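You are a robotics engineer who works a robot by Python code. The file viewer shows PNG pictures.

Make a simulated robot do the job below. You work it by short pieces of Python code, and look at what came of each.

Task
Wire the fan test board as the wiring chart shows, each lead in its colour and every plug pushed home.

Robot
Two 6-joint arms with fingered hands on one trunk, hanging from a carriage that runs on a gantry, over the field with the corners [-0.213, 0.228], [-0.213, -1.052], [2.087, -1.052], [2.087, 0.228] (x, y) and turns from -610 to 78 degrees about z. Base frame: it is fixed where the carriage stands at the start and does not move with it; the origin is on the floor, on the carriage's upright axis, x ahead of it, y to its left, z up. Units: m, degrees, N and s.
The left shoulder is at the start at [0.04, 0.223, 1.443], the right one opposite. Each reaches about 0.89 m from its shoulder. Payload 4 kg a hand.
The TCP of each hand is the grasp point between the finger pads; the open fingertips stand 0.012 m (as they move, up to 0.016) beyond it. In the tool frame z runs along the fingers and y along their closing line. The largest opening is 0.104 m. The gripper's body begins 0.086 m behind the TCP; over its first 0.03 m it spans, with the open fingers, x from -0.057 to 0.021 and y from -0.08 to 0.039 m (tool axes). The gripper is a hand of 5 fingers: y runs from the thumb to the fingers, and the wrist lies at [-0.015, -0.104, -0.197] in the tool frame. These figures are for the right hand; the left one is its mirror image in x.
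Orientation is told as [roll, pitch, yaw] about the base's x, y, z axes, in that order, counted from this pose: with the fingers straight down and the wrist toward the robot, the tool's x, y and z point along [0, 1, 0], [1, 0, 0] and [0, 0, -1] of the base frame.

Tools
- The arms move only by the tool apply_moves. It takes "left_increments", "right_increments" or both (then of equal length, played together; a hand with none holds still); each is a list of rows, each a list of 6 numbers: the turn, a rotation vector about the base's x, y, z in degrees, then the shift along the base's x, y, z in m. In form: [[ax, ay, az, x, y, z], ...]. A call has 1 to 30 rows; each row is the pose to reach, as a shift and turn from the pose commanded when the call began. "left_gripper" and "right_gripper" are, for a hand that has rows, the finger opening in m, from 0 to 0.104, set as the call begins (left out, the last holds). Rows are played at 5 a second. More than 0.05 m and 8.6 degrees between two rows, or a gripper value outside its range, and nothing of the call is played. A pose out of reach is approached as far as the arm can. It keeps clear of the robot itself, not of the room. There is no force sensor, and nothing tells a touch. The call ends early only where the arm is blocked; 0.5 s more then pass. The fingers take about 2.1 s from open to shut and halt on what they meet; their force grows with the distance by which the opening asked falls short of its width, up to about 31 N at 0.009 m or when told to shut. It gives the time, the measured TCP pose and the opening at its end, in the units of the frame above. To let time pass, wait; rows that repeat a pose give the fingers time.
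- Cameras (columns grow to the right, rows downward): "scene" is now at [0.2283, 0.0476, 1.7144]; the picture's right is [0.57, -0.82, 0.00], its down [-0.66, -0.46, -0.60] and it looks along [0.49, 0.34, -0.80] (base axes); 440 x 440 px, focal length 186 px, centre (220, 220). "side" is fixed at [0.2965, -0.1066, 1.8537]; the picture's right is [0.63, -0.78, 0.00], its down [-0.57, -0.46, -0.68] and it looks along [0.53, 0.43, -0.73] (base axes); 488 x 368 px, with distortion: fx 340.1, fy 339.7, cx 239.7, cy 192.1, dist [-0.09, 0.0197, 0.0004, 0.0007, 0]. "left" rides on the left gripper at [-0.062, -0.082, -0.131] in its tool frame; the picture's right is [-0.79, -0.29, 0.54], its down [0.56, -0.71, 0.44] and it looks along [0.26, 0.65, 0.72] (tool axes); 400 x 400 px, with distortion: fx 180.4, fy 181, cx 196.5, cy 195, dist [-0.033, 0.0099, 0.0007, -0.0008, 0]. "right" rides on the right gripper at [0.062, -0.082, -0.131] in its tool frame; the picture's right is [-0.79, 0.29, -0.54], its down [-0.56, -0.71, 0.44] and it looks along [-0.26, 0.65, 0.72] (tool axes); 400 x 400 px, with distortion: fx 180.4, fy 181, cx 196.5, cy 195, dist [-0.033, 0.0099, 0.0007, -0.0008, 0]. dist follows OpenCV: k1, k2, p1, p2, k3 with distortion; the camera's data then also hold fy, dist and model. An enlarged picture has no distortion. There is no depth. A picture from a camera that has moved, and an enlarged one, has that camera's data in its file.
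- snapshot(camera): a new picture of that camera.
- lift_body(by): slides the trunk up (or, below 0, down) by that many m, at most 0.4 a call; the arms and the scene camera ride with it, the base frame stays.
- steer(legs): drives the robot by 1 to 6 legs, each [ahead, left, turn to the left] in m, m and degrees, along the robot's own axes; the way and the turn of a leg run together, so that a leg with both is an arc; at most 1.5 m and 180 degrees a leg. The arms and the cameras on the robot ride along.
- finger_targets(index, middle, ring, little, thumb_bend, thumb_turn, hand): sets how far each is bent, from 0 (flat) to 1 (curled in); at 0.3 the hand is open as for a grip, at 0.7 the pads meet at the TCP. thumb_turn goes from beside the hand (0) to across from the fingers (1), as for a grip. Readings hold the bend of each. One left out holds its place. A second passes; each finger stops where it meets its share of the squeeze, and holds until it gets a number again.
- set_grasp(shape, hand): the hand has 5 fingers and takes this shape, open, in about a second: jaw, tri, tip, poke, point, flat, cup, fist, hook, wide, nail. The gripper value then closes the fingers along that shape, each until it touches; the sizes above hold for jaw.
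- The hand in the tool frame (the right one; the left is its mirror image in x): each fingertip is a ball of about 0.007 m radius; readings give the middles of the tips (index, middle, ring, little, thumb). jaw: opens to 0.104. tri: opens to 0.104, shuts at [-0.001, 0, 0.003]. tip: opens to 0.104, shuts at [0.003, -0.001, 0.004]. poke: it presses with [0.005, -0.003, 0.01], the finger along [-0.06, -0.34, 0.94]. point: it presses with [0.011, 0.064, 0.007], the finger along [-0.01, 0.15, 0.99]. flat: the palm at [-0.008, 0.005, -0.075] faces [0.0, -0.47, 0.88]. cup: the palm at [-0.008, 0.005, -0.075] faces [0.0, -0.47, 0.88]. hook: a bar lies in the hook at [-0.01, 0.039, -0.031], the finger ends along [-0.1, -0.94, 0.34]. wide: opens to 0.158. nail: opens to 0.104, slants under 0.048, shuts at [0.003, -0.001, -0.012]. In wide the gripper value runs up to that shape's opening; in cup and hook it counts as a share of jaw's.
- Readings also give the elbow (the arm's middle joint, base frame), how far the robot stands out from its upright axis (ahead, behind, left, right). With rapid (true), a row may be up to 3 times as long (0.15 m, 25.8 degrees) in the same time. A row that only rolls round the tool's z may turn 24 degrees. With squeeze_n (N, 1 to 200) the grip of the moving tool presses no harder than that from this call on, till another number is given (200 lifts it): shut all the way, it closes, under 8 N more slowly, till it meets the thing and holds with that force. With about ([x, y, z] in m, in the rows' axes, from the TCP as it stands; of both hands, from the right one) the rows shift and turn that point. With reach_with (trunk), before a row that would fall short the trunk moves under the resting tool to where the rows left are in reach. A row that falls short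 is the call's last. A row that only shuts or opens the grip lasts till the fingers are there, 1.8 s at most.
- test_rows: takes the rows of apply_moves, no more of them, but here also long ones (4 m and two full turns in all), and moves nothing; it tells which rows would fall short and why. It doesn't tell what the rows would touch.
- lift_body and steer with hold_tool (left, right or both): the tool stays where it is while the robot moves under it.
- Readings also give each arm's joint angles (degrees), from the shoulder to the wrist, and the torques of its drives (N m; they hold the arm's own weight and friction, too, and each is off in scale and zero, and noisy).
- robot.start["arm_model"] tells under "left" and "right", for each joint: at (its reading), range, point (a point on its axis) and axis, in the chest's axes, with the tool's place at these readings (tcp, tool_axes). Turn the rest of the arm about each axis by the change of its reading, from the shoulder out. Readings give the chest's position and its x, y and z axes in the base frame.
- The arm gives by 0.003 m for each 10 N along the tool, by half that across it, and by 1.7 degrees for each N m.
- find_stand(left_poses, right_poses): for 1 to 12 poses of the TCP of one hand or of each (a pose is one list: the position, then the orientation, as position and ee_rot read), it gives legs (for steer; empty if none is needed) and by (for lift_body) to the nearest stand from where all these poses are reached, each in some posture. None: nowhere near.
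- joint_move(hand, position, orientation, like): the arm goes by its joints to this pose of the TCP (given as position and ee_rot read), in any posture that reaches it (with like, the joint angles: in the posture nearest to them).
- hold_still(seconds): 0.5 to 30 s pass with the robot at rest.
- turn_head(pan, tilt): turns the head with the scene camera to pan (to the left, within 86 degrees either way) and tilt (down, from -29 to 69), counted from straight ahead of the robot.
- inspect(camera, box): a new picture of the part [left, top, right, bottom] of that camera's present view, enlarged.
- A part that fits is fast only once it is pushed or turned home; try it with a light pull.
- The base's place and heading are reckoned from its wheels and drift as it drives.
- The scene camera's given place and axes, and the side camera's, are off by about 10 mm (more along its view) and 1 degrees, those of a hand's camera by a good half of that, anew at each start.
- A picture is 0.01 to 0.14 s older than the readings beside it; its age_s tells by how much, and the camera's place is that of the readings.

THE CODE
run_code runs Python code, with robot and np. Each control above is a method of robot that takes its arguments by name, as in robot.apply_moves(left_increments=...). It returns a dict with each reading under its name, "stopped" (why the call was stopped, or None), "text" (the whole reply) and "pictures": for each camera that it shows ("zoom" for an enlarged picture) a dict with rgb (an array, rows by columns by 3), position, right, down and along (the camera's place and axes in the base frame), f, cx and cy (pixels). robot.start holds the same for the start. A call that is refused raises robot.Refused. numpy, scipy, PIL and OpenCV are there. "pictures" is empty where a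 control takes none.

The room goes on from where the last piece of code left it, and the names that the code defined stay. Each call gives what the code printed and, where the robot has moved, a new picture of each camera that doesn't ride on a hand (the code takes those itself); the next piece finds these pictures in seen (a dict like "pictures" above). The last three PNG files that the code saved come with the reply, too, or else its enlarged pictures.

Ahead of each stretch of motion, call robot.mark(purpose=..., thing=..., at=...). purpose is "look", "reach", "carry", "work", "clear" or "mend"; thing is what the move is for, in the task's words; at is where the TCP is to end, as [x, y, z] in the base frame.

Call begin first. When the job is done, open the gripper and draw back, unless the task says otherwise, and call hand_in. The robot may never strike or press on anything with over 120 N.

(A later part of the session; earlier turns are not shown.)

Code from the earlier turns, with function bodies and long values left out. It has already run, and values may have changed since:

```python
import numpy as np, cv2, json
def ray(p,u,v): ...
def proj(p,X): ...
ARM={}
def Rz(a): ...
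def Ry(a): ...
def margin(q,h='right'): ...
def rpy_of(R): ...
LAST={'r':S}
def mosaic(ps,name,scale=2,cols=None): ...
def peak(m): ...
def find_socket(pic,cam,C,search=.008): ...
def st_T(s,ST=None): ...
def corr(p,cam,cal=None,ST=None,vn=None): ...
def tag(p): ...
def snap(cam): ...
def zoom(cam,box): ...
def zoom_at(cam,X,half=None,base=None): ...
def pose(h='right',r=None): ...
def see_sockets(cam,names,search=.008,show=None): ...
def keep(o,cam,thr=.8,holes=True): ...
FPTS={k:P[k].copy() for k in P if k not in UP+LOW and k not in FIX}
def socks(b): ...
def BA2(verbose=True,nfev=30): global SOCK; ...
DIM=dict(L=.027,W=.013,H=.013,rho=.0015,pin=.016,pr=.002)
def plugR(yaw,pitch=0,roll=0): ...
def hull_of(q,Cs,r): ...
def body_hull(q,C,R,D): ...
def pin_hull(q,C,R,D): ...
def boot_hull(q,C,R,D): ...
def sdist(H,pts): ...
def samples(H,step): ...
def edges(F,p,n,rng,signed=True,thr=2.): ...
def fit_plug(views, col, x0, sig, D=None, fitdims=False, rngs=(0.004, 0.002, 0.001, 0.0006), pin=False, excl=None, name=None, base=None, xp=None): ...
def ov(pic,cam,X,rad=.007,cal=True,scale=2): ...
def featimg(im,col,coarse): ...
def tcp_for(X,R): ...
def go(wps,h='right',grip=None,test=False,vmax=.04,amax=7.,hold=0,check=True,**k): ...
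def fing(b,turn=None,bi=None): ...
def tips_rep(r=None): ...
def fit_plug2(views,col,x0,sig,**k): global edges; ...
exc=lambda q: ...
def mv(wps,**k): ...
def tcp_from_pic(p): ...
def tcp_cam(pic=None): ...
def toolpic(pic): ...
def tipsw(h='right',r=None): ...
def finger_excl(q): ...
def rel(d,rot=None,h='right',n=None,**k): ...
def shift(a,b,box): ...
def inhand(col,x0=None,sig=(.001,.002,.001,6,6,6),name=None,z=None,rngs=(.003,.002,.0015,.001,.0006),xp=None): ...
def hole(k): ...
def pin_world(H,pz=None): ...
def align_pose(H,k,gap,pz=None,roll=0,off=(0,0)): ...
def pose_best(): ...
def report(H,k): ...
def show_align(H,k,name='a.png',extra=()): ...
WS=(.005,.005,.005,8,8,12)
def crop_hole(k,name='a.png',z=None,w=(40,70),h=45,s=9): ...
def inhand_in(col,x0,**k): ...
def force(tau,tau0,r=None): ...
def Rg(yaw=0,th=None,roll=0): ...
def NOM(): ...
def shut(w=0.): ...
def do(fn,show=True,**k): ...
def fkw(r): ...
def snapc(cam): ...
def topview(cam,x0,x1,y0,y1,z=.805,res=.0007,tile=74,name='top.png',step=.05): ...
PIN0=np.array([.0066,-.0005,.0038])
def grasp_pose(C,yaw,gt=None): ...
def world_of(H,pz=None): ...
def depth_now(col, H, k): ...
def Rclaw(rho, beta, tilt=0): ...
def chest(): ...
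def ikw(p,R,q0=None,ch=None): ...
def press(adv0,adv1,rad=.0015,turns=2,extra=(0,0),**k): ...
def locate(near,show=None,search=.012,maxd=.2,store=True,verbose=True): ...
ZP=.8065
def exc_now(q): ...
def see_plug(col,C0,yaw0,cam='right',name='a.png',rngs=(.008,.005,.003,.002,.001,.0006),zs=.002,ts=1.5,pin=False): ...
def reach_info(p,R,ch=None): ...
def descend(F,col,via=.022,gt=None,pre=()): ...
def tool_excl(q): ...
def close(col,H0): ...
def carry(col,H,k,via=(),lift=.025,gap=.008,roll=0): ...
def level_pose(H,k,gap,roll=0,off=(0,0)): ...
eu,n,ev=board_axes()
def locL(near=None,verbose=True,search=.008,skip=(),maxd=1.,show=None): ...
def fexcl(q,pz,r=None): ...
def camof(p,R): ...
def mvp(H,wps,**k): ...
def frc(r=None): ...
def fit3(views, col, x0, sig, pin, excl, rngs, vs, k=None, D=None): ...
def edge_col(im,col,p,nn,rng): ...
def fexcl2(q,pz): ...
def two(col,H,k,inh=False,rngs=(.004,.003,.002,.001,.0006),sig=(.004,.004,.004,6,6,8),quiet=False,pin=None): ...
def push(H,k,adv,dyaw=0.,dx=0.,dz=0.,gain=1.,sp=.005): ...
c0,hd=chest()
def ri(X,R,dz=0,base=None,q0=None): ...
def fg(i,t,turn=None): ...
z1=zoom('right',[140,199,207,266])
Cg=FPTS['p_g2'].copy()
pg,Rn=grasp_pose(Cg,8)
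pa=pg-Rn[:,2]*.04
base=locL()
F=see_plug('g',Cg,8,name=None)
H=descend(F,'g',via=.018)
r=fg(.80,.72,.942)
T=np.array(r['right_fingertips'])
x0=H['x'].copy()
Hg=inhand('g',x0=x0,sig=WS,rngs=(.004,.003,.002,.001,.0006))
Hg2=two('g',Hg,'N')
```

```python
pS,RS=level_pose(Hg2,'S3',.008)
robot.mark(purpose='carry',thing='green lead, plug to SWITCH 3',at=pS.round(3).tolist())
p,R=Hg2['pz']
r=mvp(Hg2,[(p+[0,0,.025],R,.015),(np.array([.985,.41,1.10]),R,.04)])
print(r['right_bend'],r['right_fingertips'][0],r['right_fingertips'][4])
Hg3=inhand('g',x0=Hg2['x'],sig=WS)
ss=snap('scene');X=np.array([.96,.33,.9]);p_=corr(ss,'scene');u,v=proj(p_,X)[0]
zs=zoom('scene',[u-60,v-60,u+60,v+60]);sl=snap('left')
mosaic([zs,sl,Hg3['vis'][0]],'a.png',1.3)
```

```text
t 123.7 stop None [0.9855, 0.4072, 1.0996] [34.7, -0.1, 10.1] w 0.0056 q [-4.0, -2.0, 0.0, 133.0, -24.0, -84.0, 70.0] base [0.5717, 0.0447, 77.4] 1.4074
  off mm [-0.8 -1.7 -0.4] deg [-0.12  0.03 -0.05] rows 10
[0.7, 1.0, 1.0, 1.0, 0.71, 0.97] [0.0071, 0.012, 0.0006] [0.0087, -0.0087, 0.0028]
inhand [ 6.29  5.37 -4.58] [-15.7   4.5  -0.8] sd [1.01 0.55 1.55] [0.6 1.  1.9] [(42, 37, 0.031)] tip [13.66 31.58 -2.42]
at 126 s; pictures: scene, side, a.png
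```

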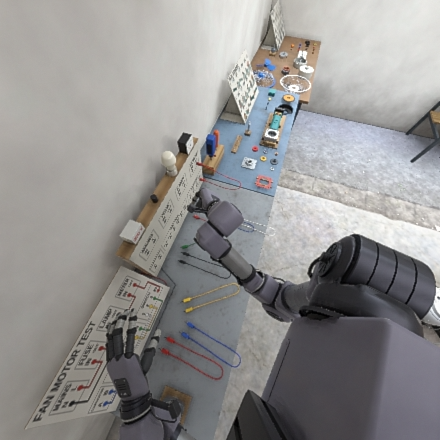

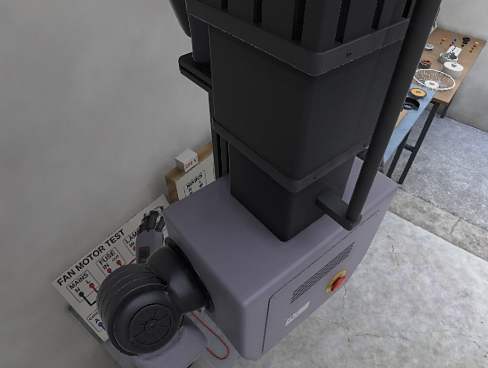

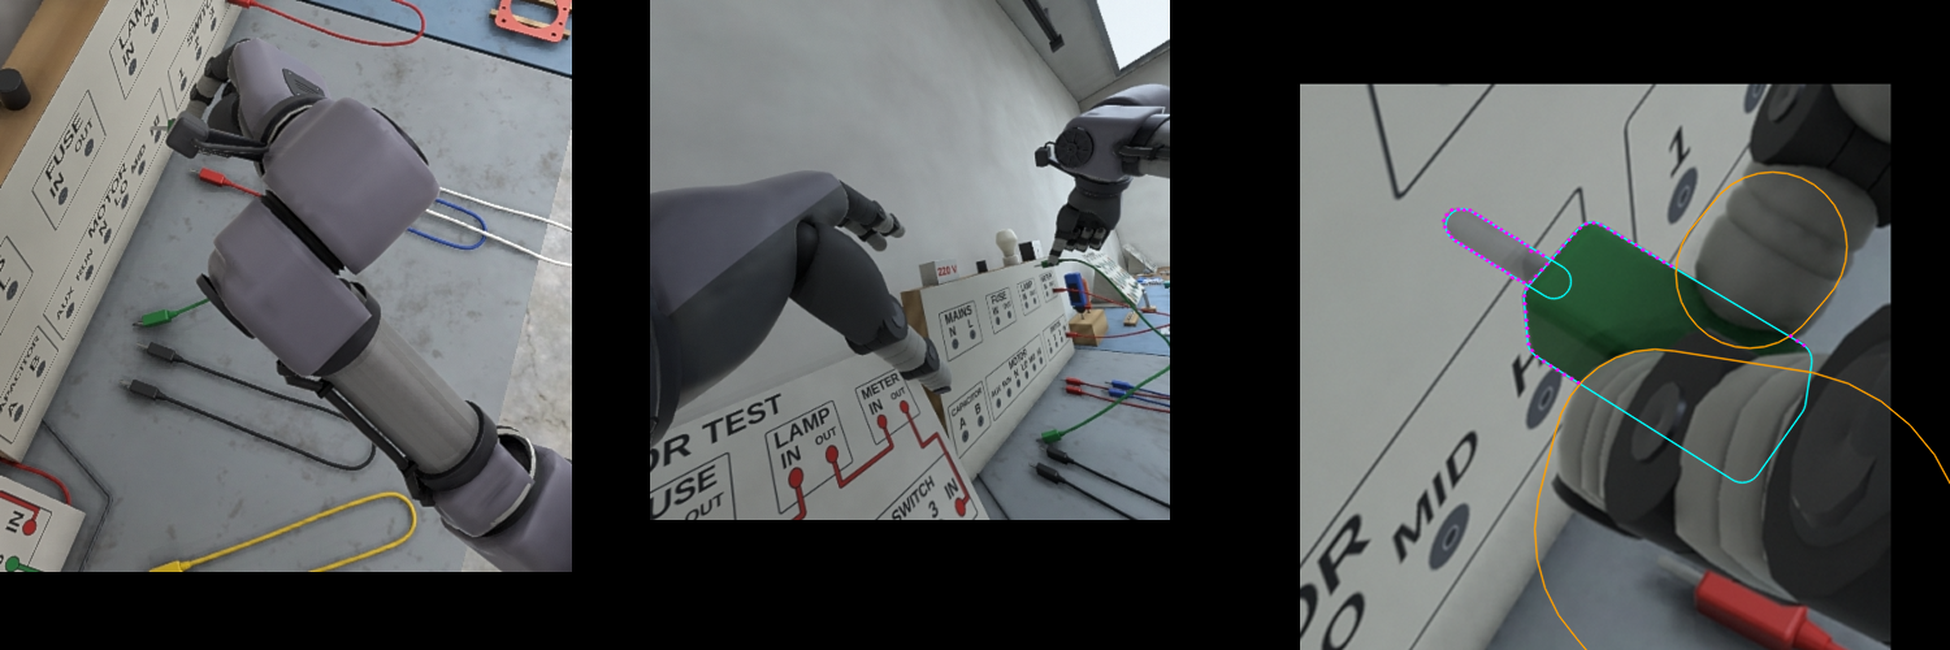

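```python
r=do('lift_body',by=.12)
sl=snap('left');zl=zoom_at('left',np.array([.95,.41,.85]),half=50,base=sl)
ss=snap('scene');u,v=proj(corr(ss,'scene'),np.array([.95,.39,.86]))[0];zs=zoom('scene',[u-45,v-45,u+45,v+45])
mosaic([zs,sl,zl],'a.png',1.4)
```

```text
t 127.7 stop None [0.9837, 0.4082, 1.2184] [34.7, -0.1, 10.1] w 0.0058 q [-4.0, -2.0, 0.0, 133.0, -24.0, -84.0, 71.0] base [0.5717, 0.0447, 77.4] 1.5307
at 129 s; pictures: scene, side, a.png
```

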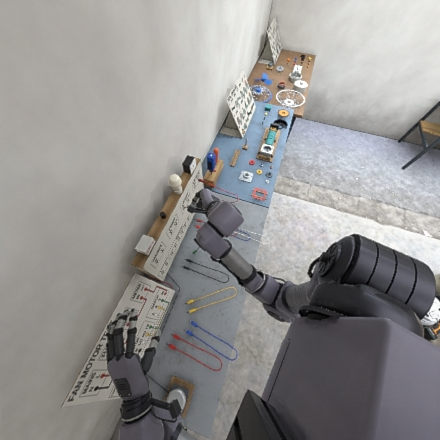

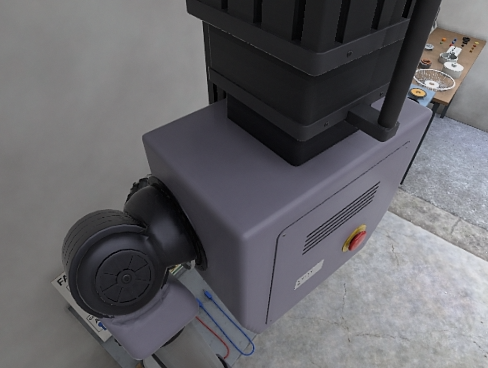

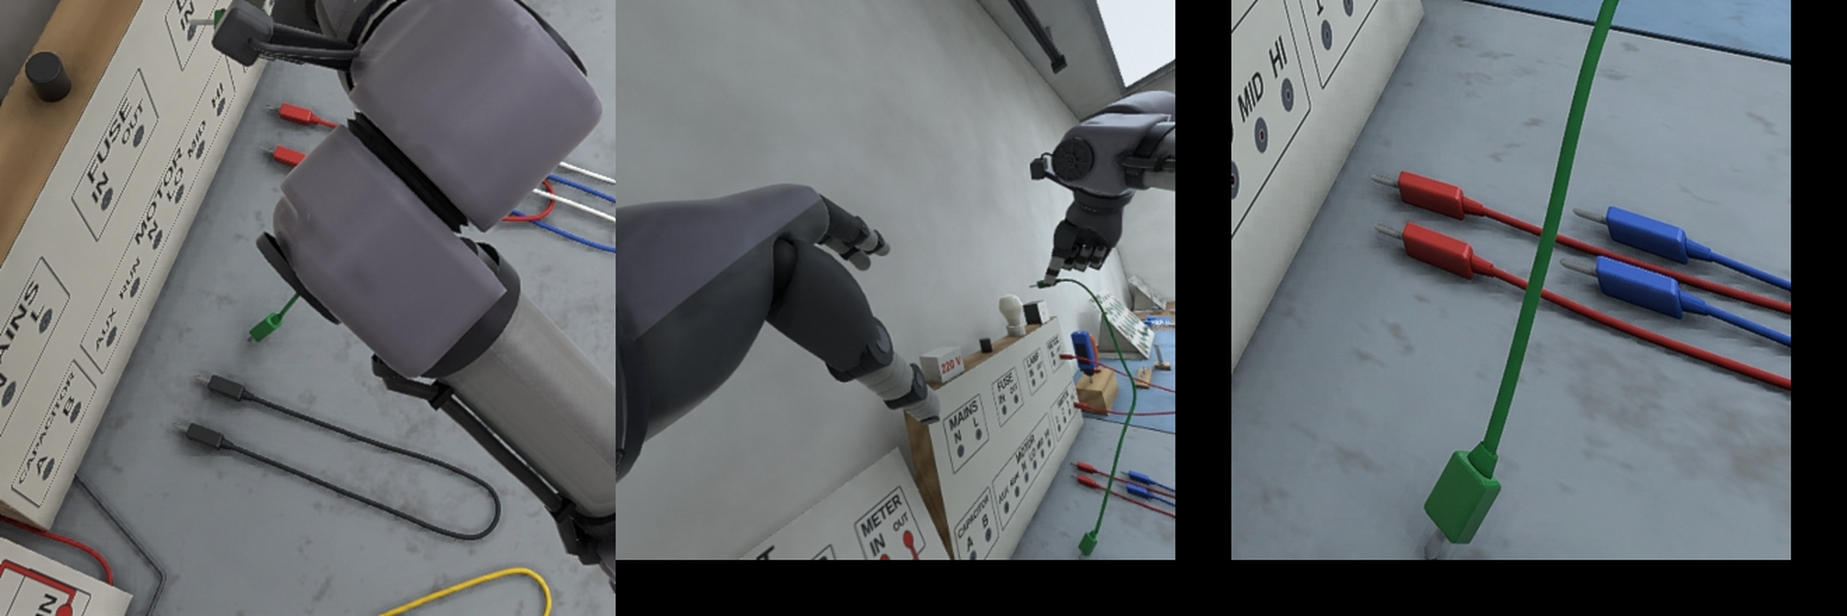

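```python
for roll in(-10,-20,-28):
    pS,RS=level_pose(Hg3,'S3',.0,roll);print(roll,rpy_of(RS).round(),[ri(pS,RS,dz)[0] for dz in(0,.04,.07,.1)],camof(pS+n*.0135,RS).round(3))
p,R=tcp_cam()
w=[(np.array([1.0,.42,1.28]),R,.025),(np.array([1.215,.46,1.28]),R,.03)]
print([ri(a[0],a[1],.219) for a in w])
r=mv(w)
sl=snap('left');zl=zoom_at('left',np.array([1.2,.44,.86]),half=35,base=sl)
zs=zoom_at('scene',np.array([1.2,.44,.85]))
mosaic([zs,sl,zl],'a.png',1.4)
```

```text
-10 [28. -9. 16.] [38, 31, 25, 18] [1.137 0.46  1.007]
-20 [ 25. -19.  17.] [33, 26, 19, 13] [1.113 0.46  0.987]
-28 [ 22. -26.  18.] [29, 22, 18, 14] [1.098 0.46  0.967]
[(8, [6, 4, 136, -20, -97, 70]), (34, [5, 54, 110, 21, -71, 96])]
t 131.5 stop None [1.2134, 0.4566, 1.2794] [34.7, 0.0, 10.2] w 0.0058 q [5.0, 53.0, 0.0, 110.0, 21.0, -72.0, 96.0] base [0.5717, 0.0447, 77.4] 1.5308
  off mm [-2.9 -2.3 -0.6] deg [-0.2   0.09 -0.07] rows 12
at 134 s; pictures: scene, side, a.png
```

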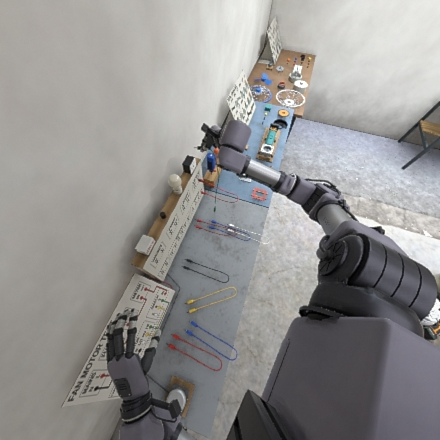

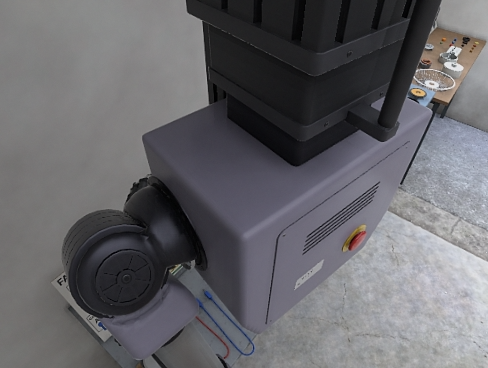

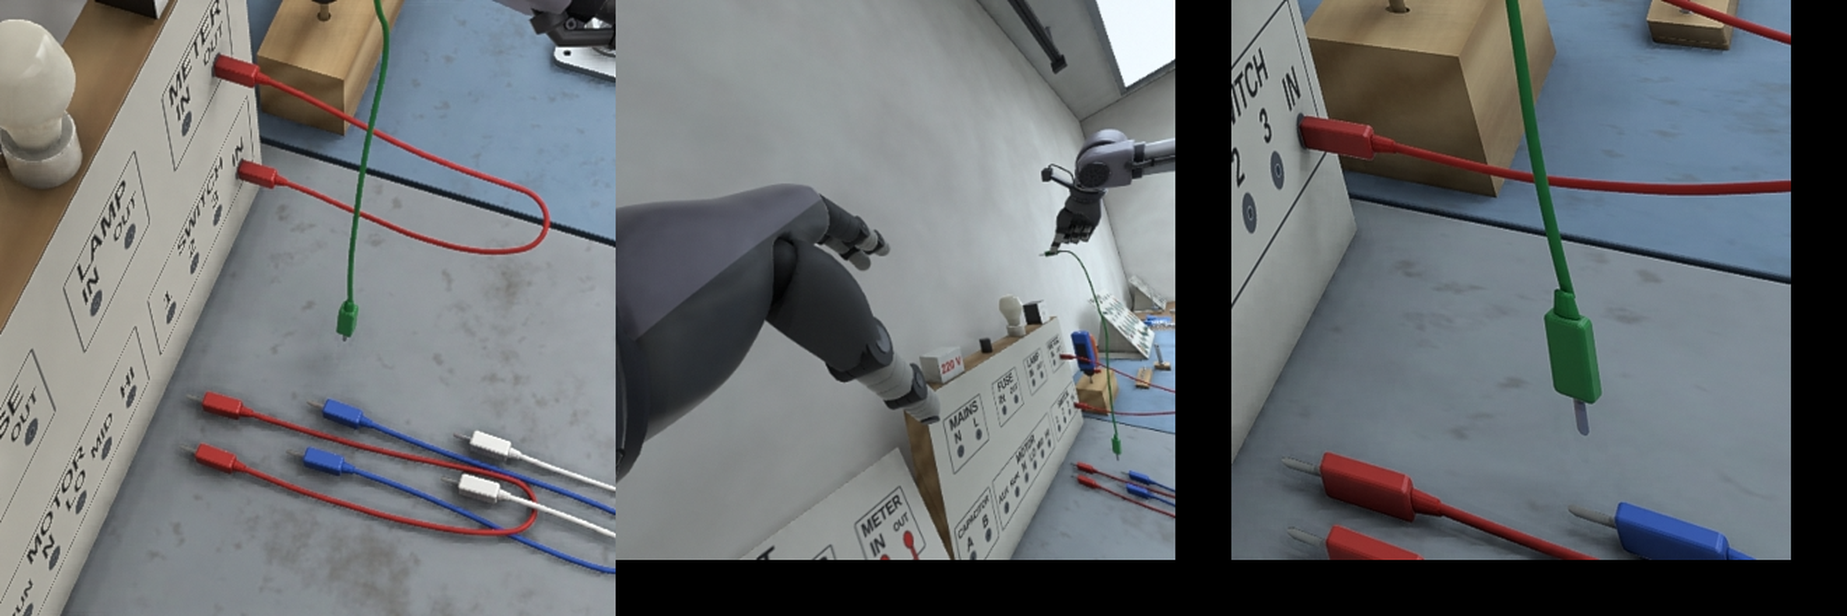

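```python
def tri2(obs):
    A=np.zeros((3,3));b=np.zeros(3)
    for pic,cam,u,v in obs:
        o,d=ray(corr(pic,cam),u,v);d=d/np.linalg.norm(d);M=np.eye(3)-np.outer(d,d);A+=M;b+=M@o
    return np.linalg.solve(A,b)
X=tri2([(zs,'scene',346/1.4,341/1.4),(zl,'left',353/1.4,434/1.4)]);print(X,X-tcp_cam()[0])
for X_ in([1.225,.50,1.255],[1.21,.42,1.19],[1.21,.38,1.13]): print(ri(X_,R,.219))
```

```text
[1.20802042 0.42305214 0.80260933] [-0.00599885 -0.03570651 -0.47728784]
(44, [15, 40, 99, 14, -71, 84])
(36, [-11, 54, 108, 13, -57, 105])
(40, [-21, 53, 104, 6, -46, 112])
at 137 s; pictures: none, as the robot has not moved
```

```python
r=mv([(np.array([1.212,.455,1.262]),R,.02),(np.array([1.205,.39,1.20]),R,.03),(np.array([1.205,.385,1.15]),R,.03)])
r=do('lift_body',by=-.17)
zs=zoom_at('scene',np.array([1.2,.42,.82]));sl=snap('left');zl=zoom_at('left',np.array([1.2,.41,.88]),half=45,base=sl)
Hg4=inhand('g',x0=Hg3['x'],sig=WS)
mosaic([zs,zl,Hg4['vis'][0]],'a.png',1.3)
```

```text
t 143.8 stop None [1.2065, 0.3828, 1.1484] [34.7, -0.1, 10.1] w 0.0059 q [-21.0, 55.0, 0.0, 107.0, 7.0, -49.0, 114.0] base [0.5717, 0.0447, 77.4] 1.5308
  off mm [ 0.2 -1.1 -1.6] deg [-0.18 -0.01 -0.17] rows 8
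t 146.7 stop None [1.2057, 0.3833, 0.9793] [34.7, -0.1, 10.1] w 0.0059 q [-21.0, 55.0, 0.0, 107.0, 7.0, -49.0, 113.0] base [0.5717, 0.0447, 77.4] 1.3643
inhand [ 4.62  2.17 -4.83] [ 11.4  11.4 -16.4] sd [0.53 0.25 0.87] [0.8 1.2 1.1] [(48, 41, 0.053)] tip [-0.65 28.42  0.55]
at 147 s; pictures: scene, side, a.png
```

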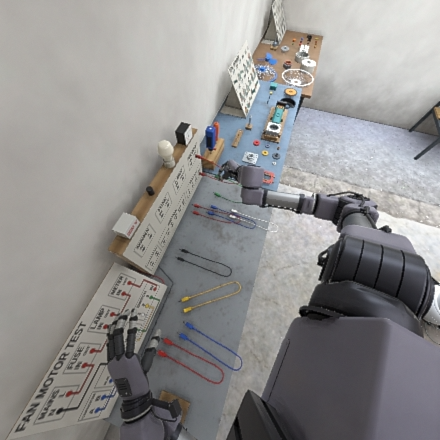

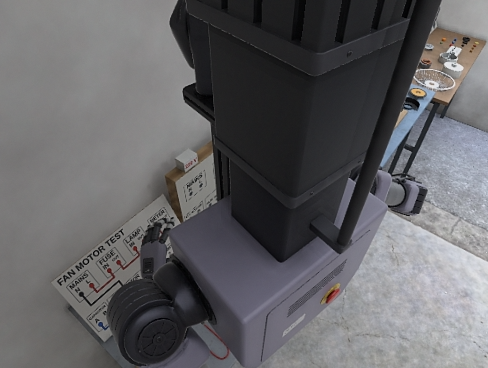

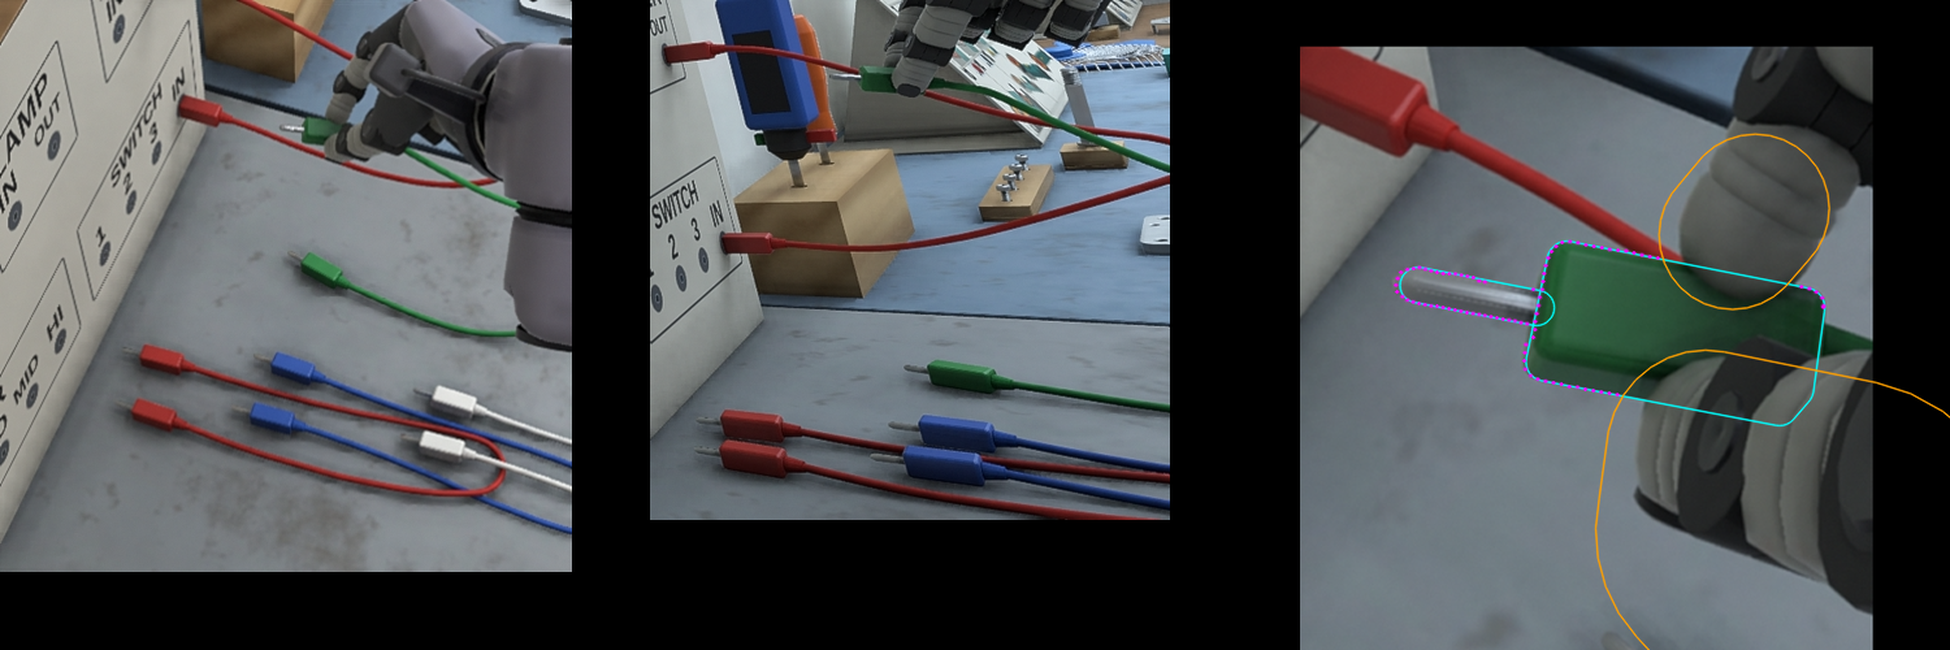

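```python
def Hof(x):
    x=np.array(x,float);R_=NOM()@plugR(*x[3:6]);C_=PIN0+NOM()@x[:3];return dict(x=x,C=C_,R=R_,tip=C_+R_[:,1]*(DIM['L']/2+DIM['pin']))
print(LAST['r']['right_bend'],LAST['r']['right_fingertips'][0],LAST['r']['right_fingertips'][4])
Hg5=two('g',Hof([.005,.004,-.004,5,5,-5]),'S3',rngs=(.005,.004,.003,.002,.001,.0006),sig=(.005,.005,.005,15,15,20))
mosaic(Hg5['vis']+[cv2.resize(np.asarray(Hg5['z']['rgb']),(500,500))[70:430],cv2.resize(np.asarray(Hg3['z']['rgb']),(500,500))[70:430]],'a.png',1.7,2)
```

```text
[0.7, 1.0, 1.0, 1.0, 0.7, 1.0] [0.0071, 0.012, 0.0006] [0.0008, -0.008, 0.0034]
 inhand [ 4.7  2.2 -4.9] [ 13.1  14.1 -17. ] | tip [ -45.9 -105.1  118.1] GAP 117.2 ang [23.3 14. ] sd [0.4 0.4] [(50, 41, 0.07), (67, 34, 0.04)] off [0.  0.  0.1] cam 180 ns 7 F [  8.8 -26.9  23.7]
at 147 s; pictures: a.png
```

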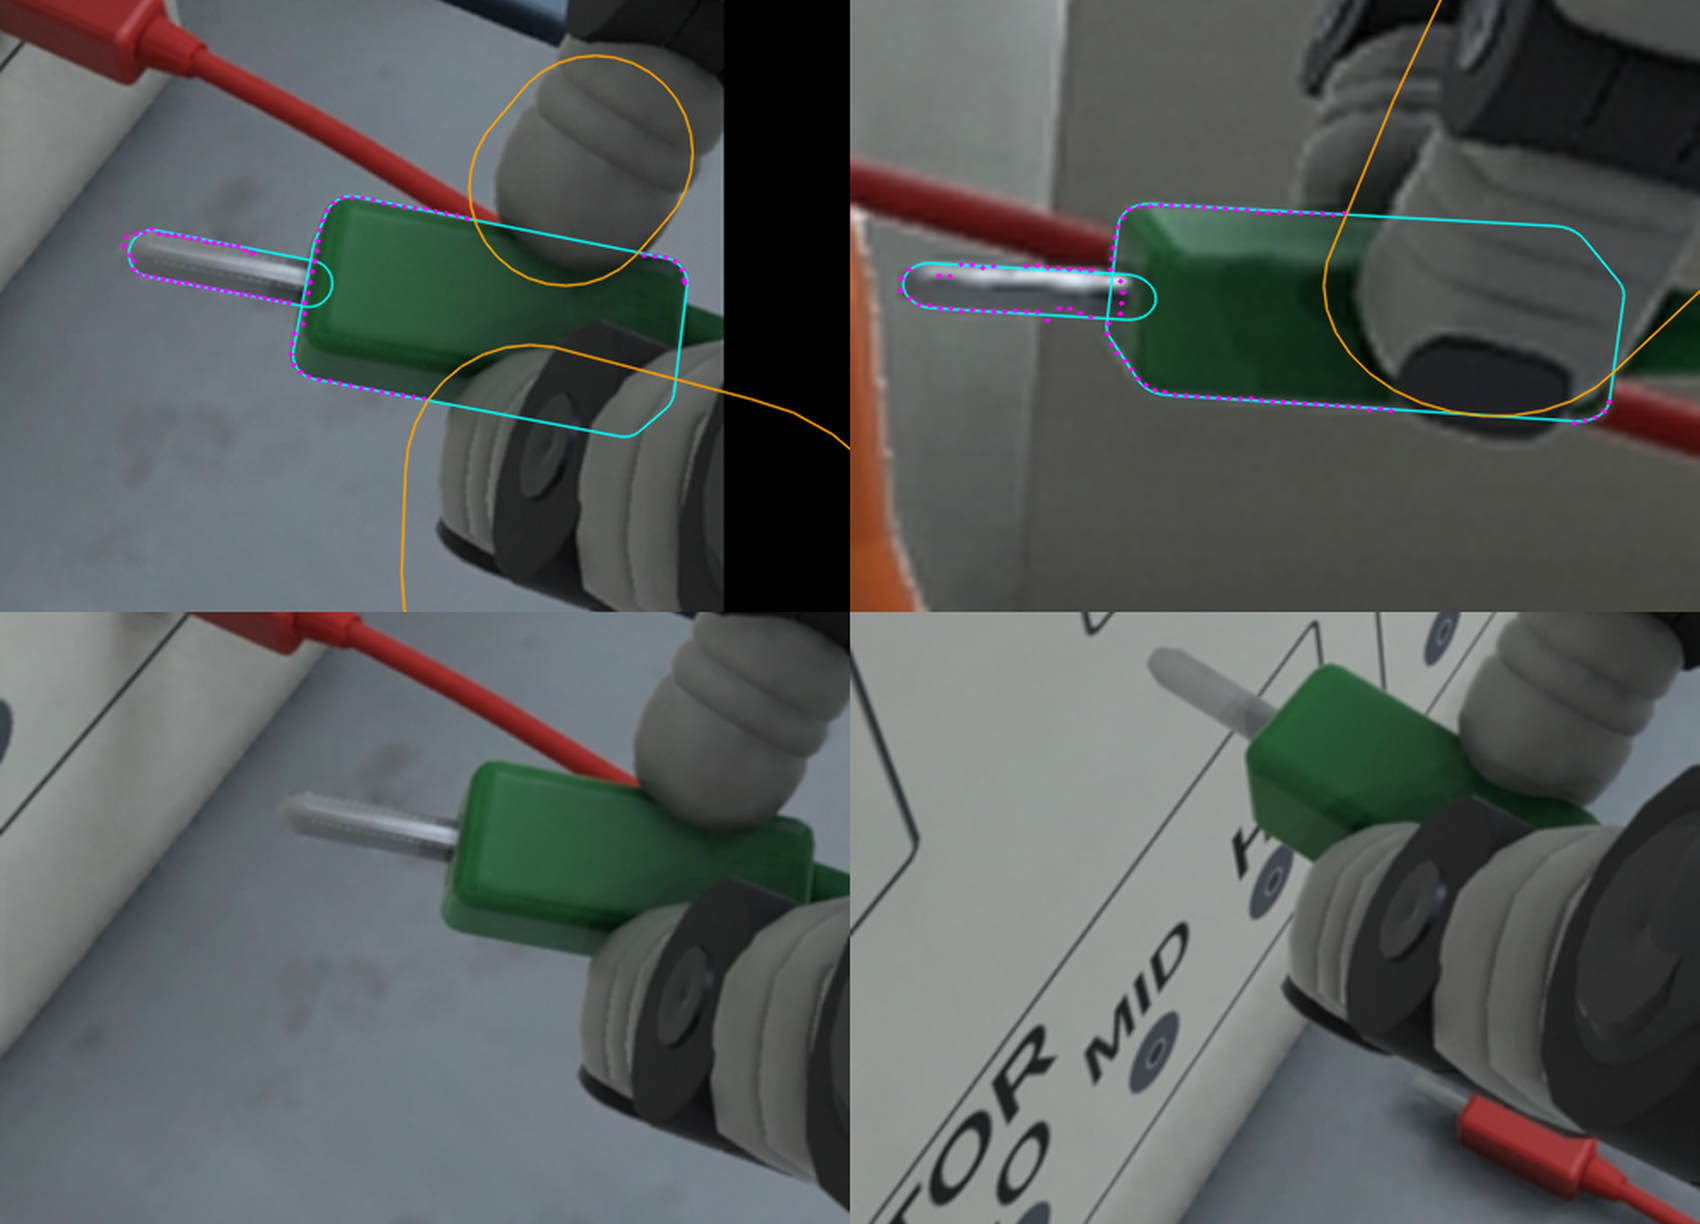

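```python
def pose_for(H,k,gap,th=39,roll=0,yaw=0.,off=(0,0)):
    # hand at tilt th; turned about z so that the plug's heading is square; tip at gap before the hole
    R=Rg(0,th,0);R=Ry(roll)@R;a=R@H['R'][:,1];R=Rz(yaw+np.degrees(np.arctan2(a[0],a[1])))@R
    return hole(k)-n*gap+off[0]*eu+off[1]*ev-R@H['tip'],R
pS,RS=pose_for(Hg5,'S3',.016,39,-8);dzc=chest()[0][2]-1.312
print(rpy_of(RS).round(),ri(pS,RS,dzc),ri(pS+n*.03,RS,dzc),camof(pS+n*.0295,RS).round(3),np.degrees(np.arcsin((RS@Hg5['R'][:,1])[2])))
r=mvp(Hg5,[(pS+[-.008,-.035,.03],RS,.035),(pS,RS,.02)])
r=fg(.78,.755,1.0)
Hg6=two('g',Hof(Hg5['x']+[.003,0,0,0,0,5]),'S3',rngs=(.005,.004,.003,.002,.001,.0006),sig=(.005,.005,.005,15,15,20));TAU0=r['right_joint torques']
mosaic(Hg6['vis'],'a.png',1.4)
```

```text
[ 39.  -8. -16.] (40, [13, 19, 59, -42, -45, 129]) (36, [19, 17, 51, -46, -43, 131]) [1.123 0.497 0.996] 15.93121841158672
t 149.0 stop None [1.2347, 0.4734, 0.8597] [38.7, -8.1, -15.3] w 0.0056 q [13.0, 18.0, 0.0, 59.0, -42.0, -45.0, 128.0] base [0.5717, 0.0447, 77.4] 1.3642
  off mm [-2.8  1.1 -0.4] deg [-0.31 -0.02  0.38] rows 8
t 150.2 [0.71, 1.0, 1.0, 1.0, 0.69, 1.0] [0.0062, 0.0106, -0.0011] [0.0002, -0.0089, 0.0028]
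 inhand [ 3.6  0.7 -4.7] [ 15.9  11.1 -20.6] | tip [ -4.4 -14.4  -0.1] GAP 27.5 ang [ 2.8 12.5] sd [0.7 0.6] [(47, 43, 0.05), (30, 31, 0.09)] off [0.  0.1 0.1] cam 56 ns 4 F [14.6  6.6 -2.8]
at 150 s; pictures: scene, side, a.png
```

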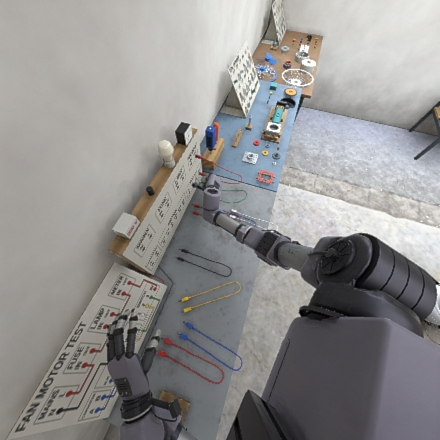

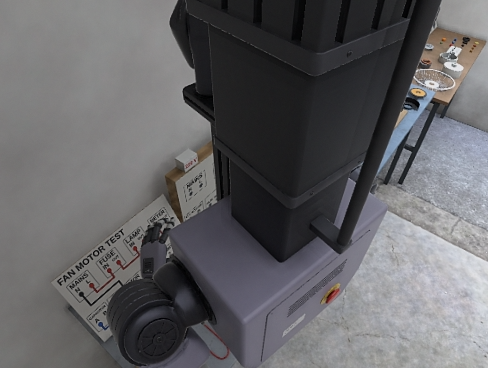

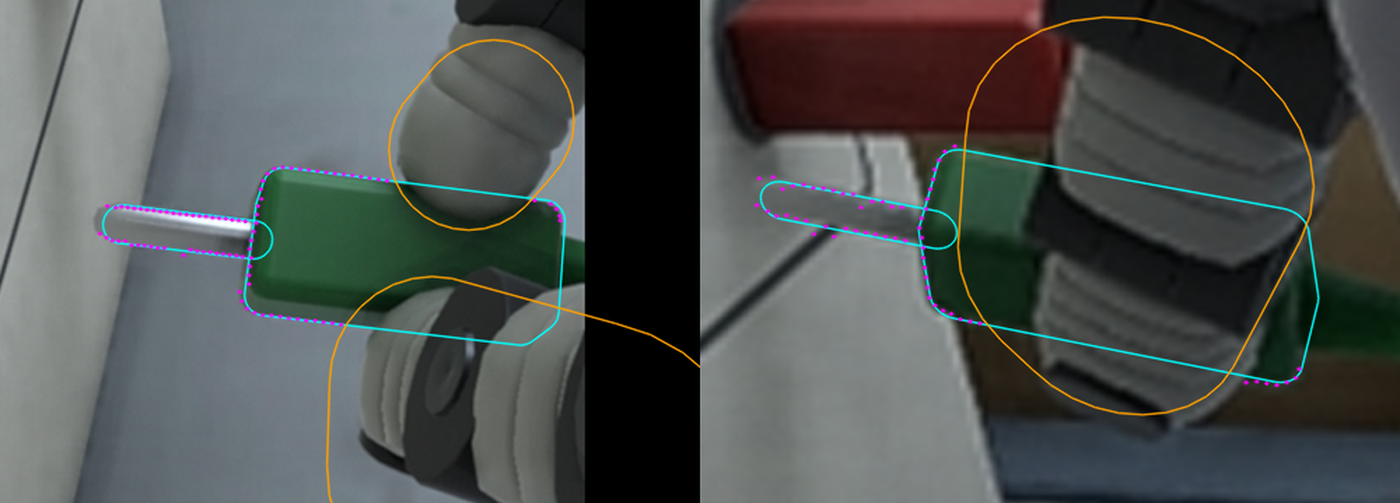

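```python
pS,RS=pose_for(Hg6,'S3',.0025,40,-8)
r=mvp(Hg6,[(pS,RS,.008)]);TAU0=r['right_joint torques']
Hg7=two('g',Hg6,'S3');mosaic(Hg7['vis'],'a.png',1.4);print(camof(pS+n*.016,RS))
```

```text
t 151.5 stop None [1.2396, 0.4843, 0.8586] [40.0, -7.7, -18.5] w 0.0059 q [16.0, 17.0, 0.0, 54.0, -45.0, -45.0, 133.0] base [0.5717, 0.0447, 77.4] 1.3642
  off mm [ 0.9 -2.5 -2.5] deg [ 0.09  0.28 -0.24] rows 4
 inhand [ 3.2  1.2 -4.3] [ 13.3  12.3 -19.8] | tip [ 2.4 -2.8  0.3] GAP 15.8 ang [-2.6 15.3] sd [0.7 0.6] [(49, 46, 0.05), (25, 30, 0.04)] off [ 0.  -0.   0.1] cam 42 ns 4 F [0. 0. 0.]
[1.12357415 0.50007564 0.99633957]
at 151 s; pictures: scene, side, a.png
```

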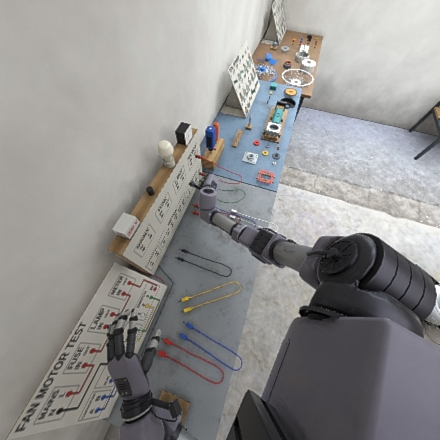

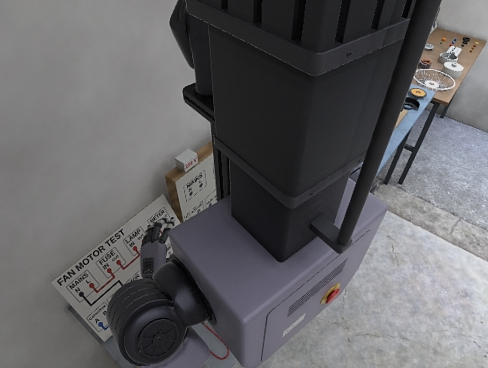

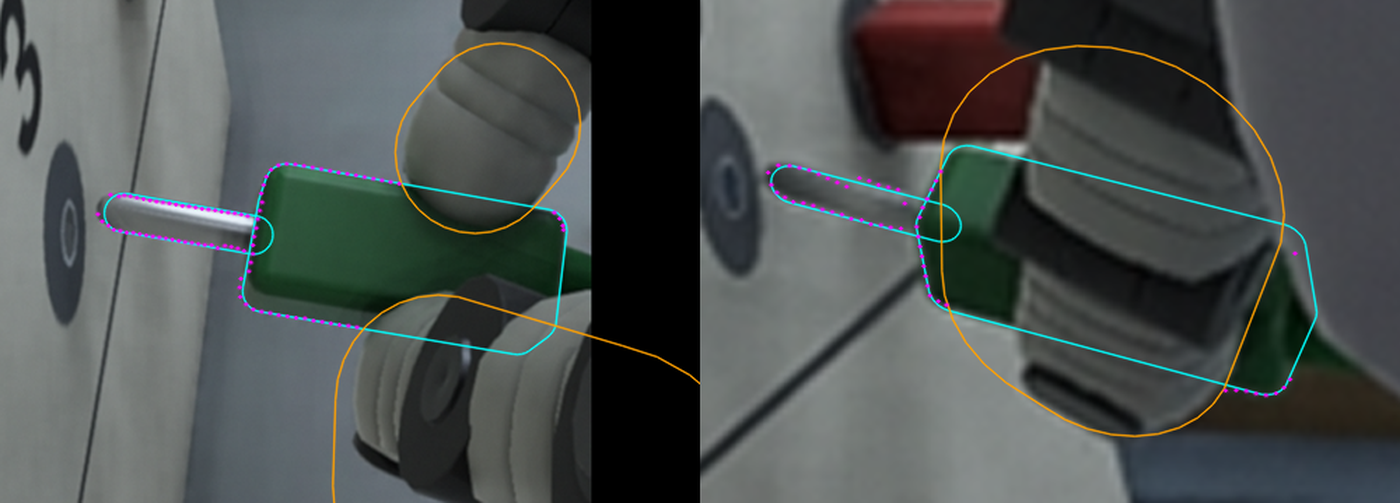

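```python
p1,R1=pose_for(Hg7,'S3',.0012,39,-8,off=(0,-.0003))
robot.mark(purpose='work',thing='green lead, push plug into SWITCH 3',at=(p1+n*.0145).round(3).tolist())
r=mvp(Hg7,[(p1,R1,.002),(p1+n*.0047+ev*.0005,R1,.003)])
Hg8=two('g',Hg7,'S3',pin=False);mosaic(Hg8['vis'],'a.png',1.4)
```

```text
t 152.4 stop None [1.2381, 0.49, 0.859] [38.9, -8.5, -16.0] w 0.0059 q [17.0, 18.0, 0.0, 53.0, -45.0, -44.0, 130.0] base [0.5717, 0.0447, 77.4] 1.3642
  off mm [-1.3 -2.1 -1.8] deg [-0.23 -0.45 -0.42] rows 4
 inhand [ 3.2  1.  -4.2] [ 11.4  11.2 -19. ] | tip [ 1.2  1.7 -1.3] GAP 11.4 ang [-2.3 13.3] sd [0.8 0.8] [(44, 0, 0.04), (29, 0, 0.19)] off [ 0.  -0.   0.1] cam 39 ns 3 F [ 2.2  4.9 -2.9]
at 152 s; pictures: scene, side, a.png
```

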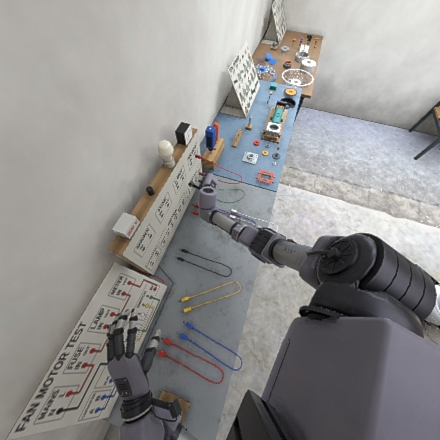

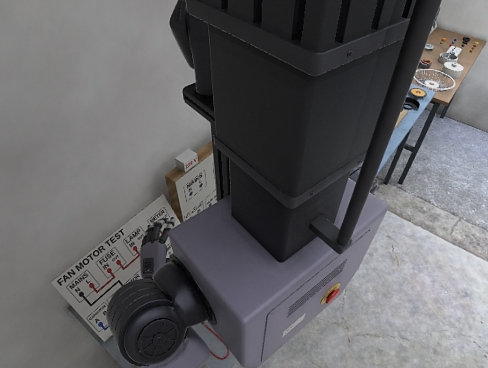

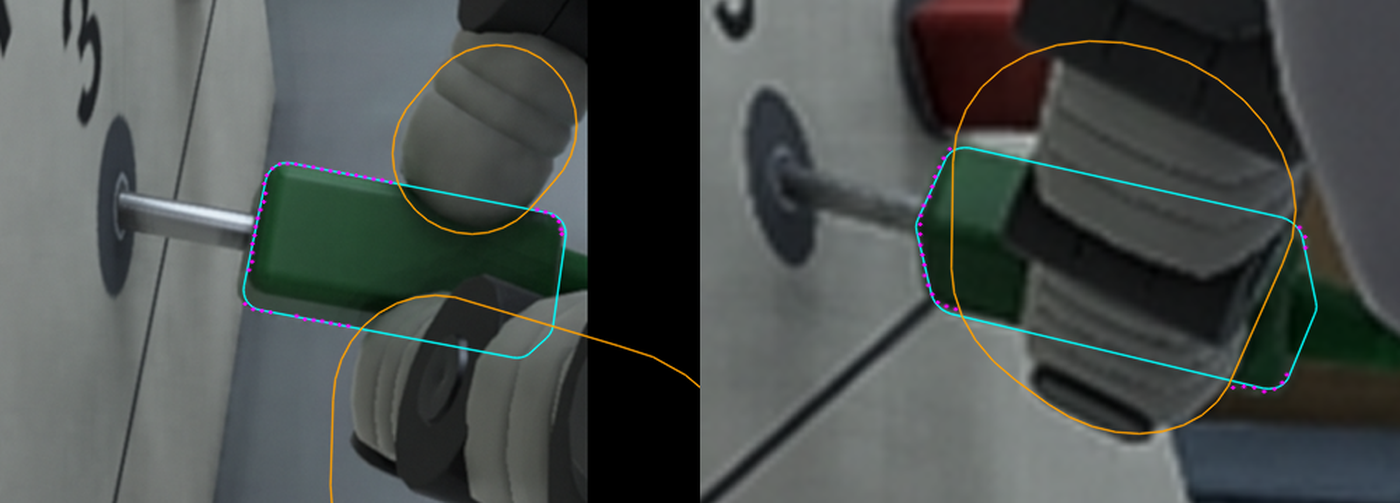

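```python
p,R=Hg8['pz']
r=mvp(Hg8,[(p+n*.0015+ev*.0015,R,.002),(p+n*.0035+ev*.0065,R,.003)])
Hg9=two('g',Hof(Hg8['x']-[0,0,0,0,11,0]),'S3',inh=True,sig=(.004,.004,.004,8,10,10));mosaic(Hg9['vis'],'a.png',1.4)
```

```text
t 153.7 stop None [1.2384, 0.4923, 0.8646] [38.8, -8.5, -16.1] w 0.0059 q [17.0, 18.0, 0.0, 55.0, -44.0, -45.0, 129.0] base [0.5717, 0.0447, 77.4] 1.3642
  off mm [-1.2 -1.7 -1.5] deg [-0.26  0.02 -0.24] rows 5
 inhand [ 3.4 -0.2 -5.3] [ 13.9   4.9 -20.2] | tip [0.  3.1 0.3] GAP 10.3 ang [-0.9  6.5] sd [0.8 0.6] [(44, 0, 0.04), (28, 0, 0.12)] off [ 0.1 -0.2  0.1] cam 36 ns 4 F [-0.3  4.3  0.7]
at 154 s; pictures: scene, side, a.png
```

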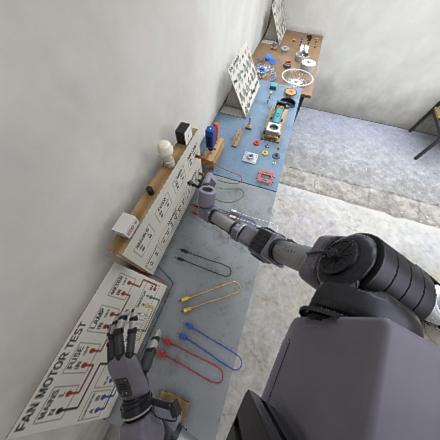

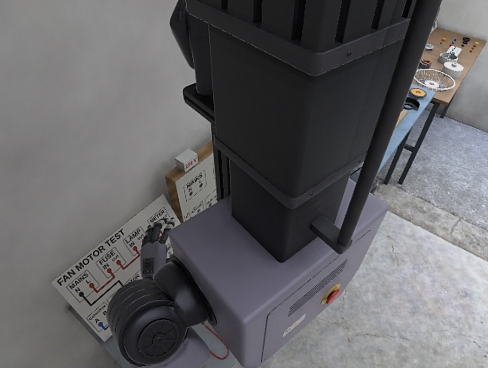

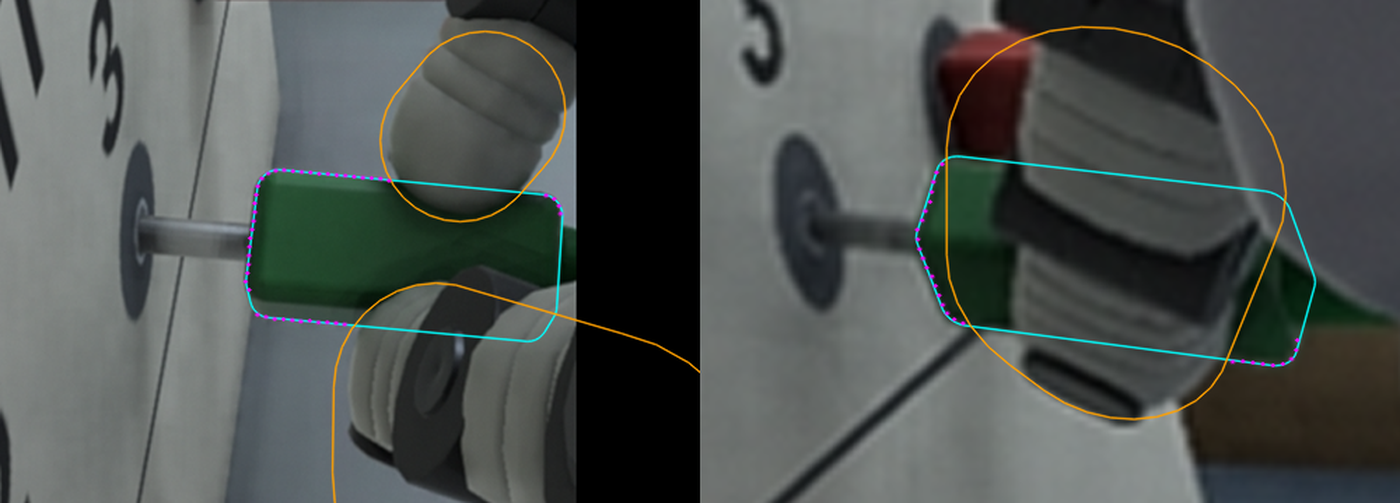

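```python
def nudge(H,k,adv,gz=.0006,gy=1.,dx=0.,dz=0.,dyaw=0.,lead=True,sp=.004):
    p,R=H['pz'];ya,pi=H['ang'];Rr=Rz(-ya*gy+dyaw);piv=hole(k)+n*.003
    p1=piv+Rr@(p-piv)+ev*(gz*pi+dz)+eu*dx
    return mvp(H,([(p1+n*adv*.3,Rr@R,.003)] if lead and adv>.003 else [])+[(p1+n*adv,Rr@R,sp)])
r=nudge(Hg9,'S3',.006)
Hg10=two('g',Hof(Hg9['x']-[0,0,0,0,5,0]),'S3',inh=True,sig=(.004,.004,.004,8,10,10));mosaic(Hg10['vis'],'a.png',1.4)
```

```text
t 155.1 stop None [1.2371, 0.4958, 0.8689] [38.4, -8.3, -15.0] w 0.0059 q [18.0, 18.0, 0.0, 54.0, -43.0, -44.0, 127.0] base [0.5717, 0.0447, 77.4] 1.3618
  off mm [-2.3 -2.6 -0.5] deg [-0.42  0.27 -0.04] rows 5
 inhand [ 3.4 -1.1 -5.4] [ 14.9  -0.4 -20.5] | tip [-0.   7.3  0.1] GAP 6.2 ang [0.3 0.9] sd [0.8 0.6] [(43, 0, 0.03), (29, 0, 0.16)] off [ 0.  -0.2  0. ] cam 33 ns 4 F [-0.   3.9  1.8]
at 155 s; pictures: scene, side, a.png
```

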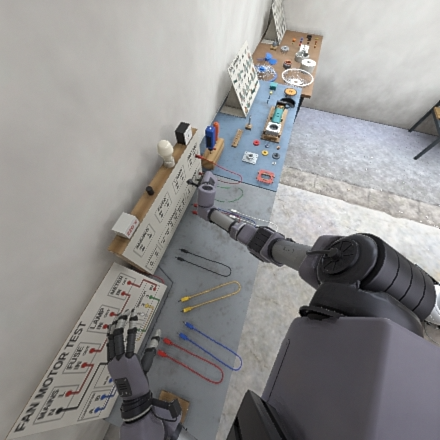

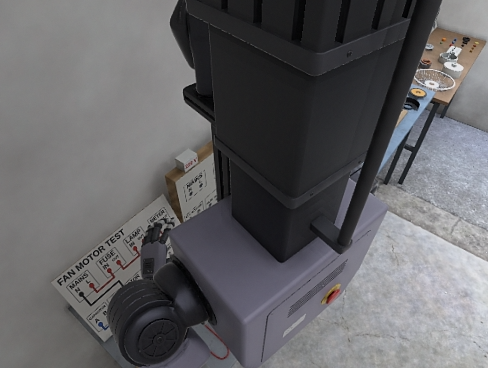

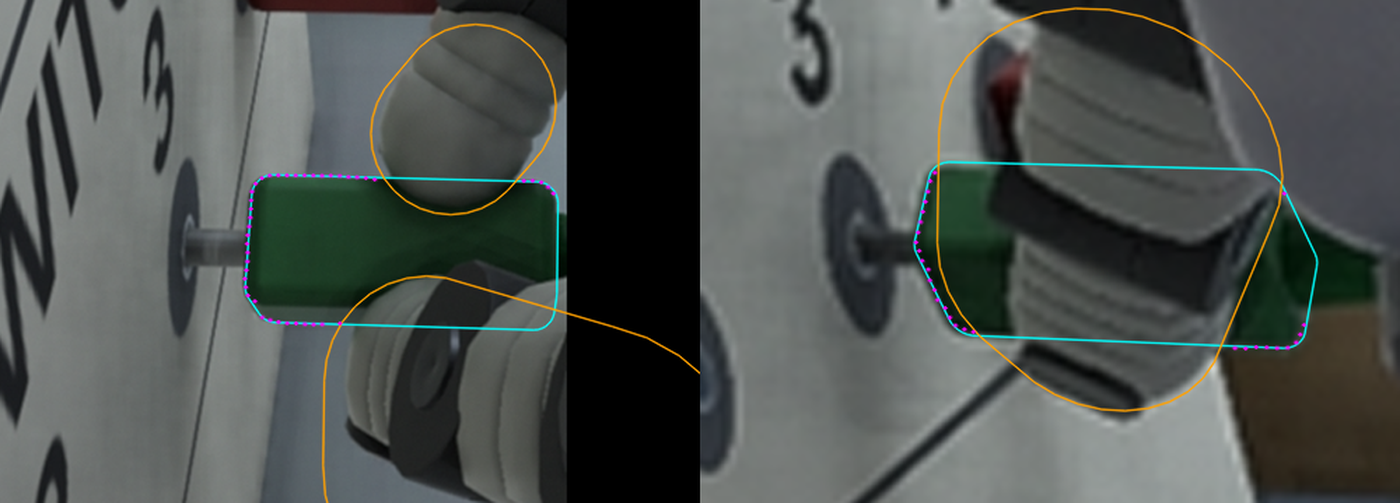

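```python
r=nudge(Hg10,'S3',.0095,gz=0,dx=-.001,dz=-.001,dyaw=-1.,lead=False)
Hg11=two('g',Hg10,'S3',inh=True,sig=(.004,.004,.004,8,10,10));mosaic(Hg11['vis'],'a.png',1.4);print(r['right_fingertips'][0],r['right_fingertips'][4],r['right_bend'])
```

```text
t 156.8 stop None [1.239, 0.5046, 0.8678] [39.0, -8.4, -16.4] w 0.0059 q [20.0, 17.0, 0.0, 52.0, -45.0, -45.0, 129.0] base [0.5717, 0.0447, 77.4] 1.3631
  off mm [ 0.9 -2.3  0.6] deg [ 0.34 -0.24 -0.15] rows 5
 inhand [ 3.9 -2.9 -5.1] [ 13.8  -3.8 -21.4] | tip [ 0.6 13.2 -0.5] GAP 0.3 ang [-2.8 -1.9] sd [0.9 0.9] [(37, 0, 0.04), (15, 0, 0.2)] off [ 0.1 -0.   0.1] cam 23 ns 3 F [ 1.2 10.9 -2.7]
[0.0062, 0.0106, -0.0011] [-0.0022, -0.0083, 0.0025] [0.71, 1.0, 1.0, 1.0, 0.68, 1.0]
at 157 s; pictures: scene, side, a.png
```

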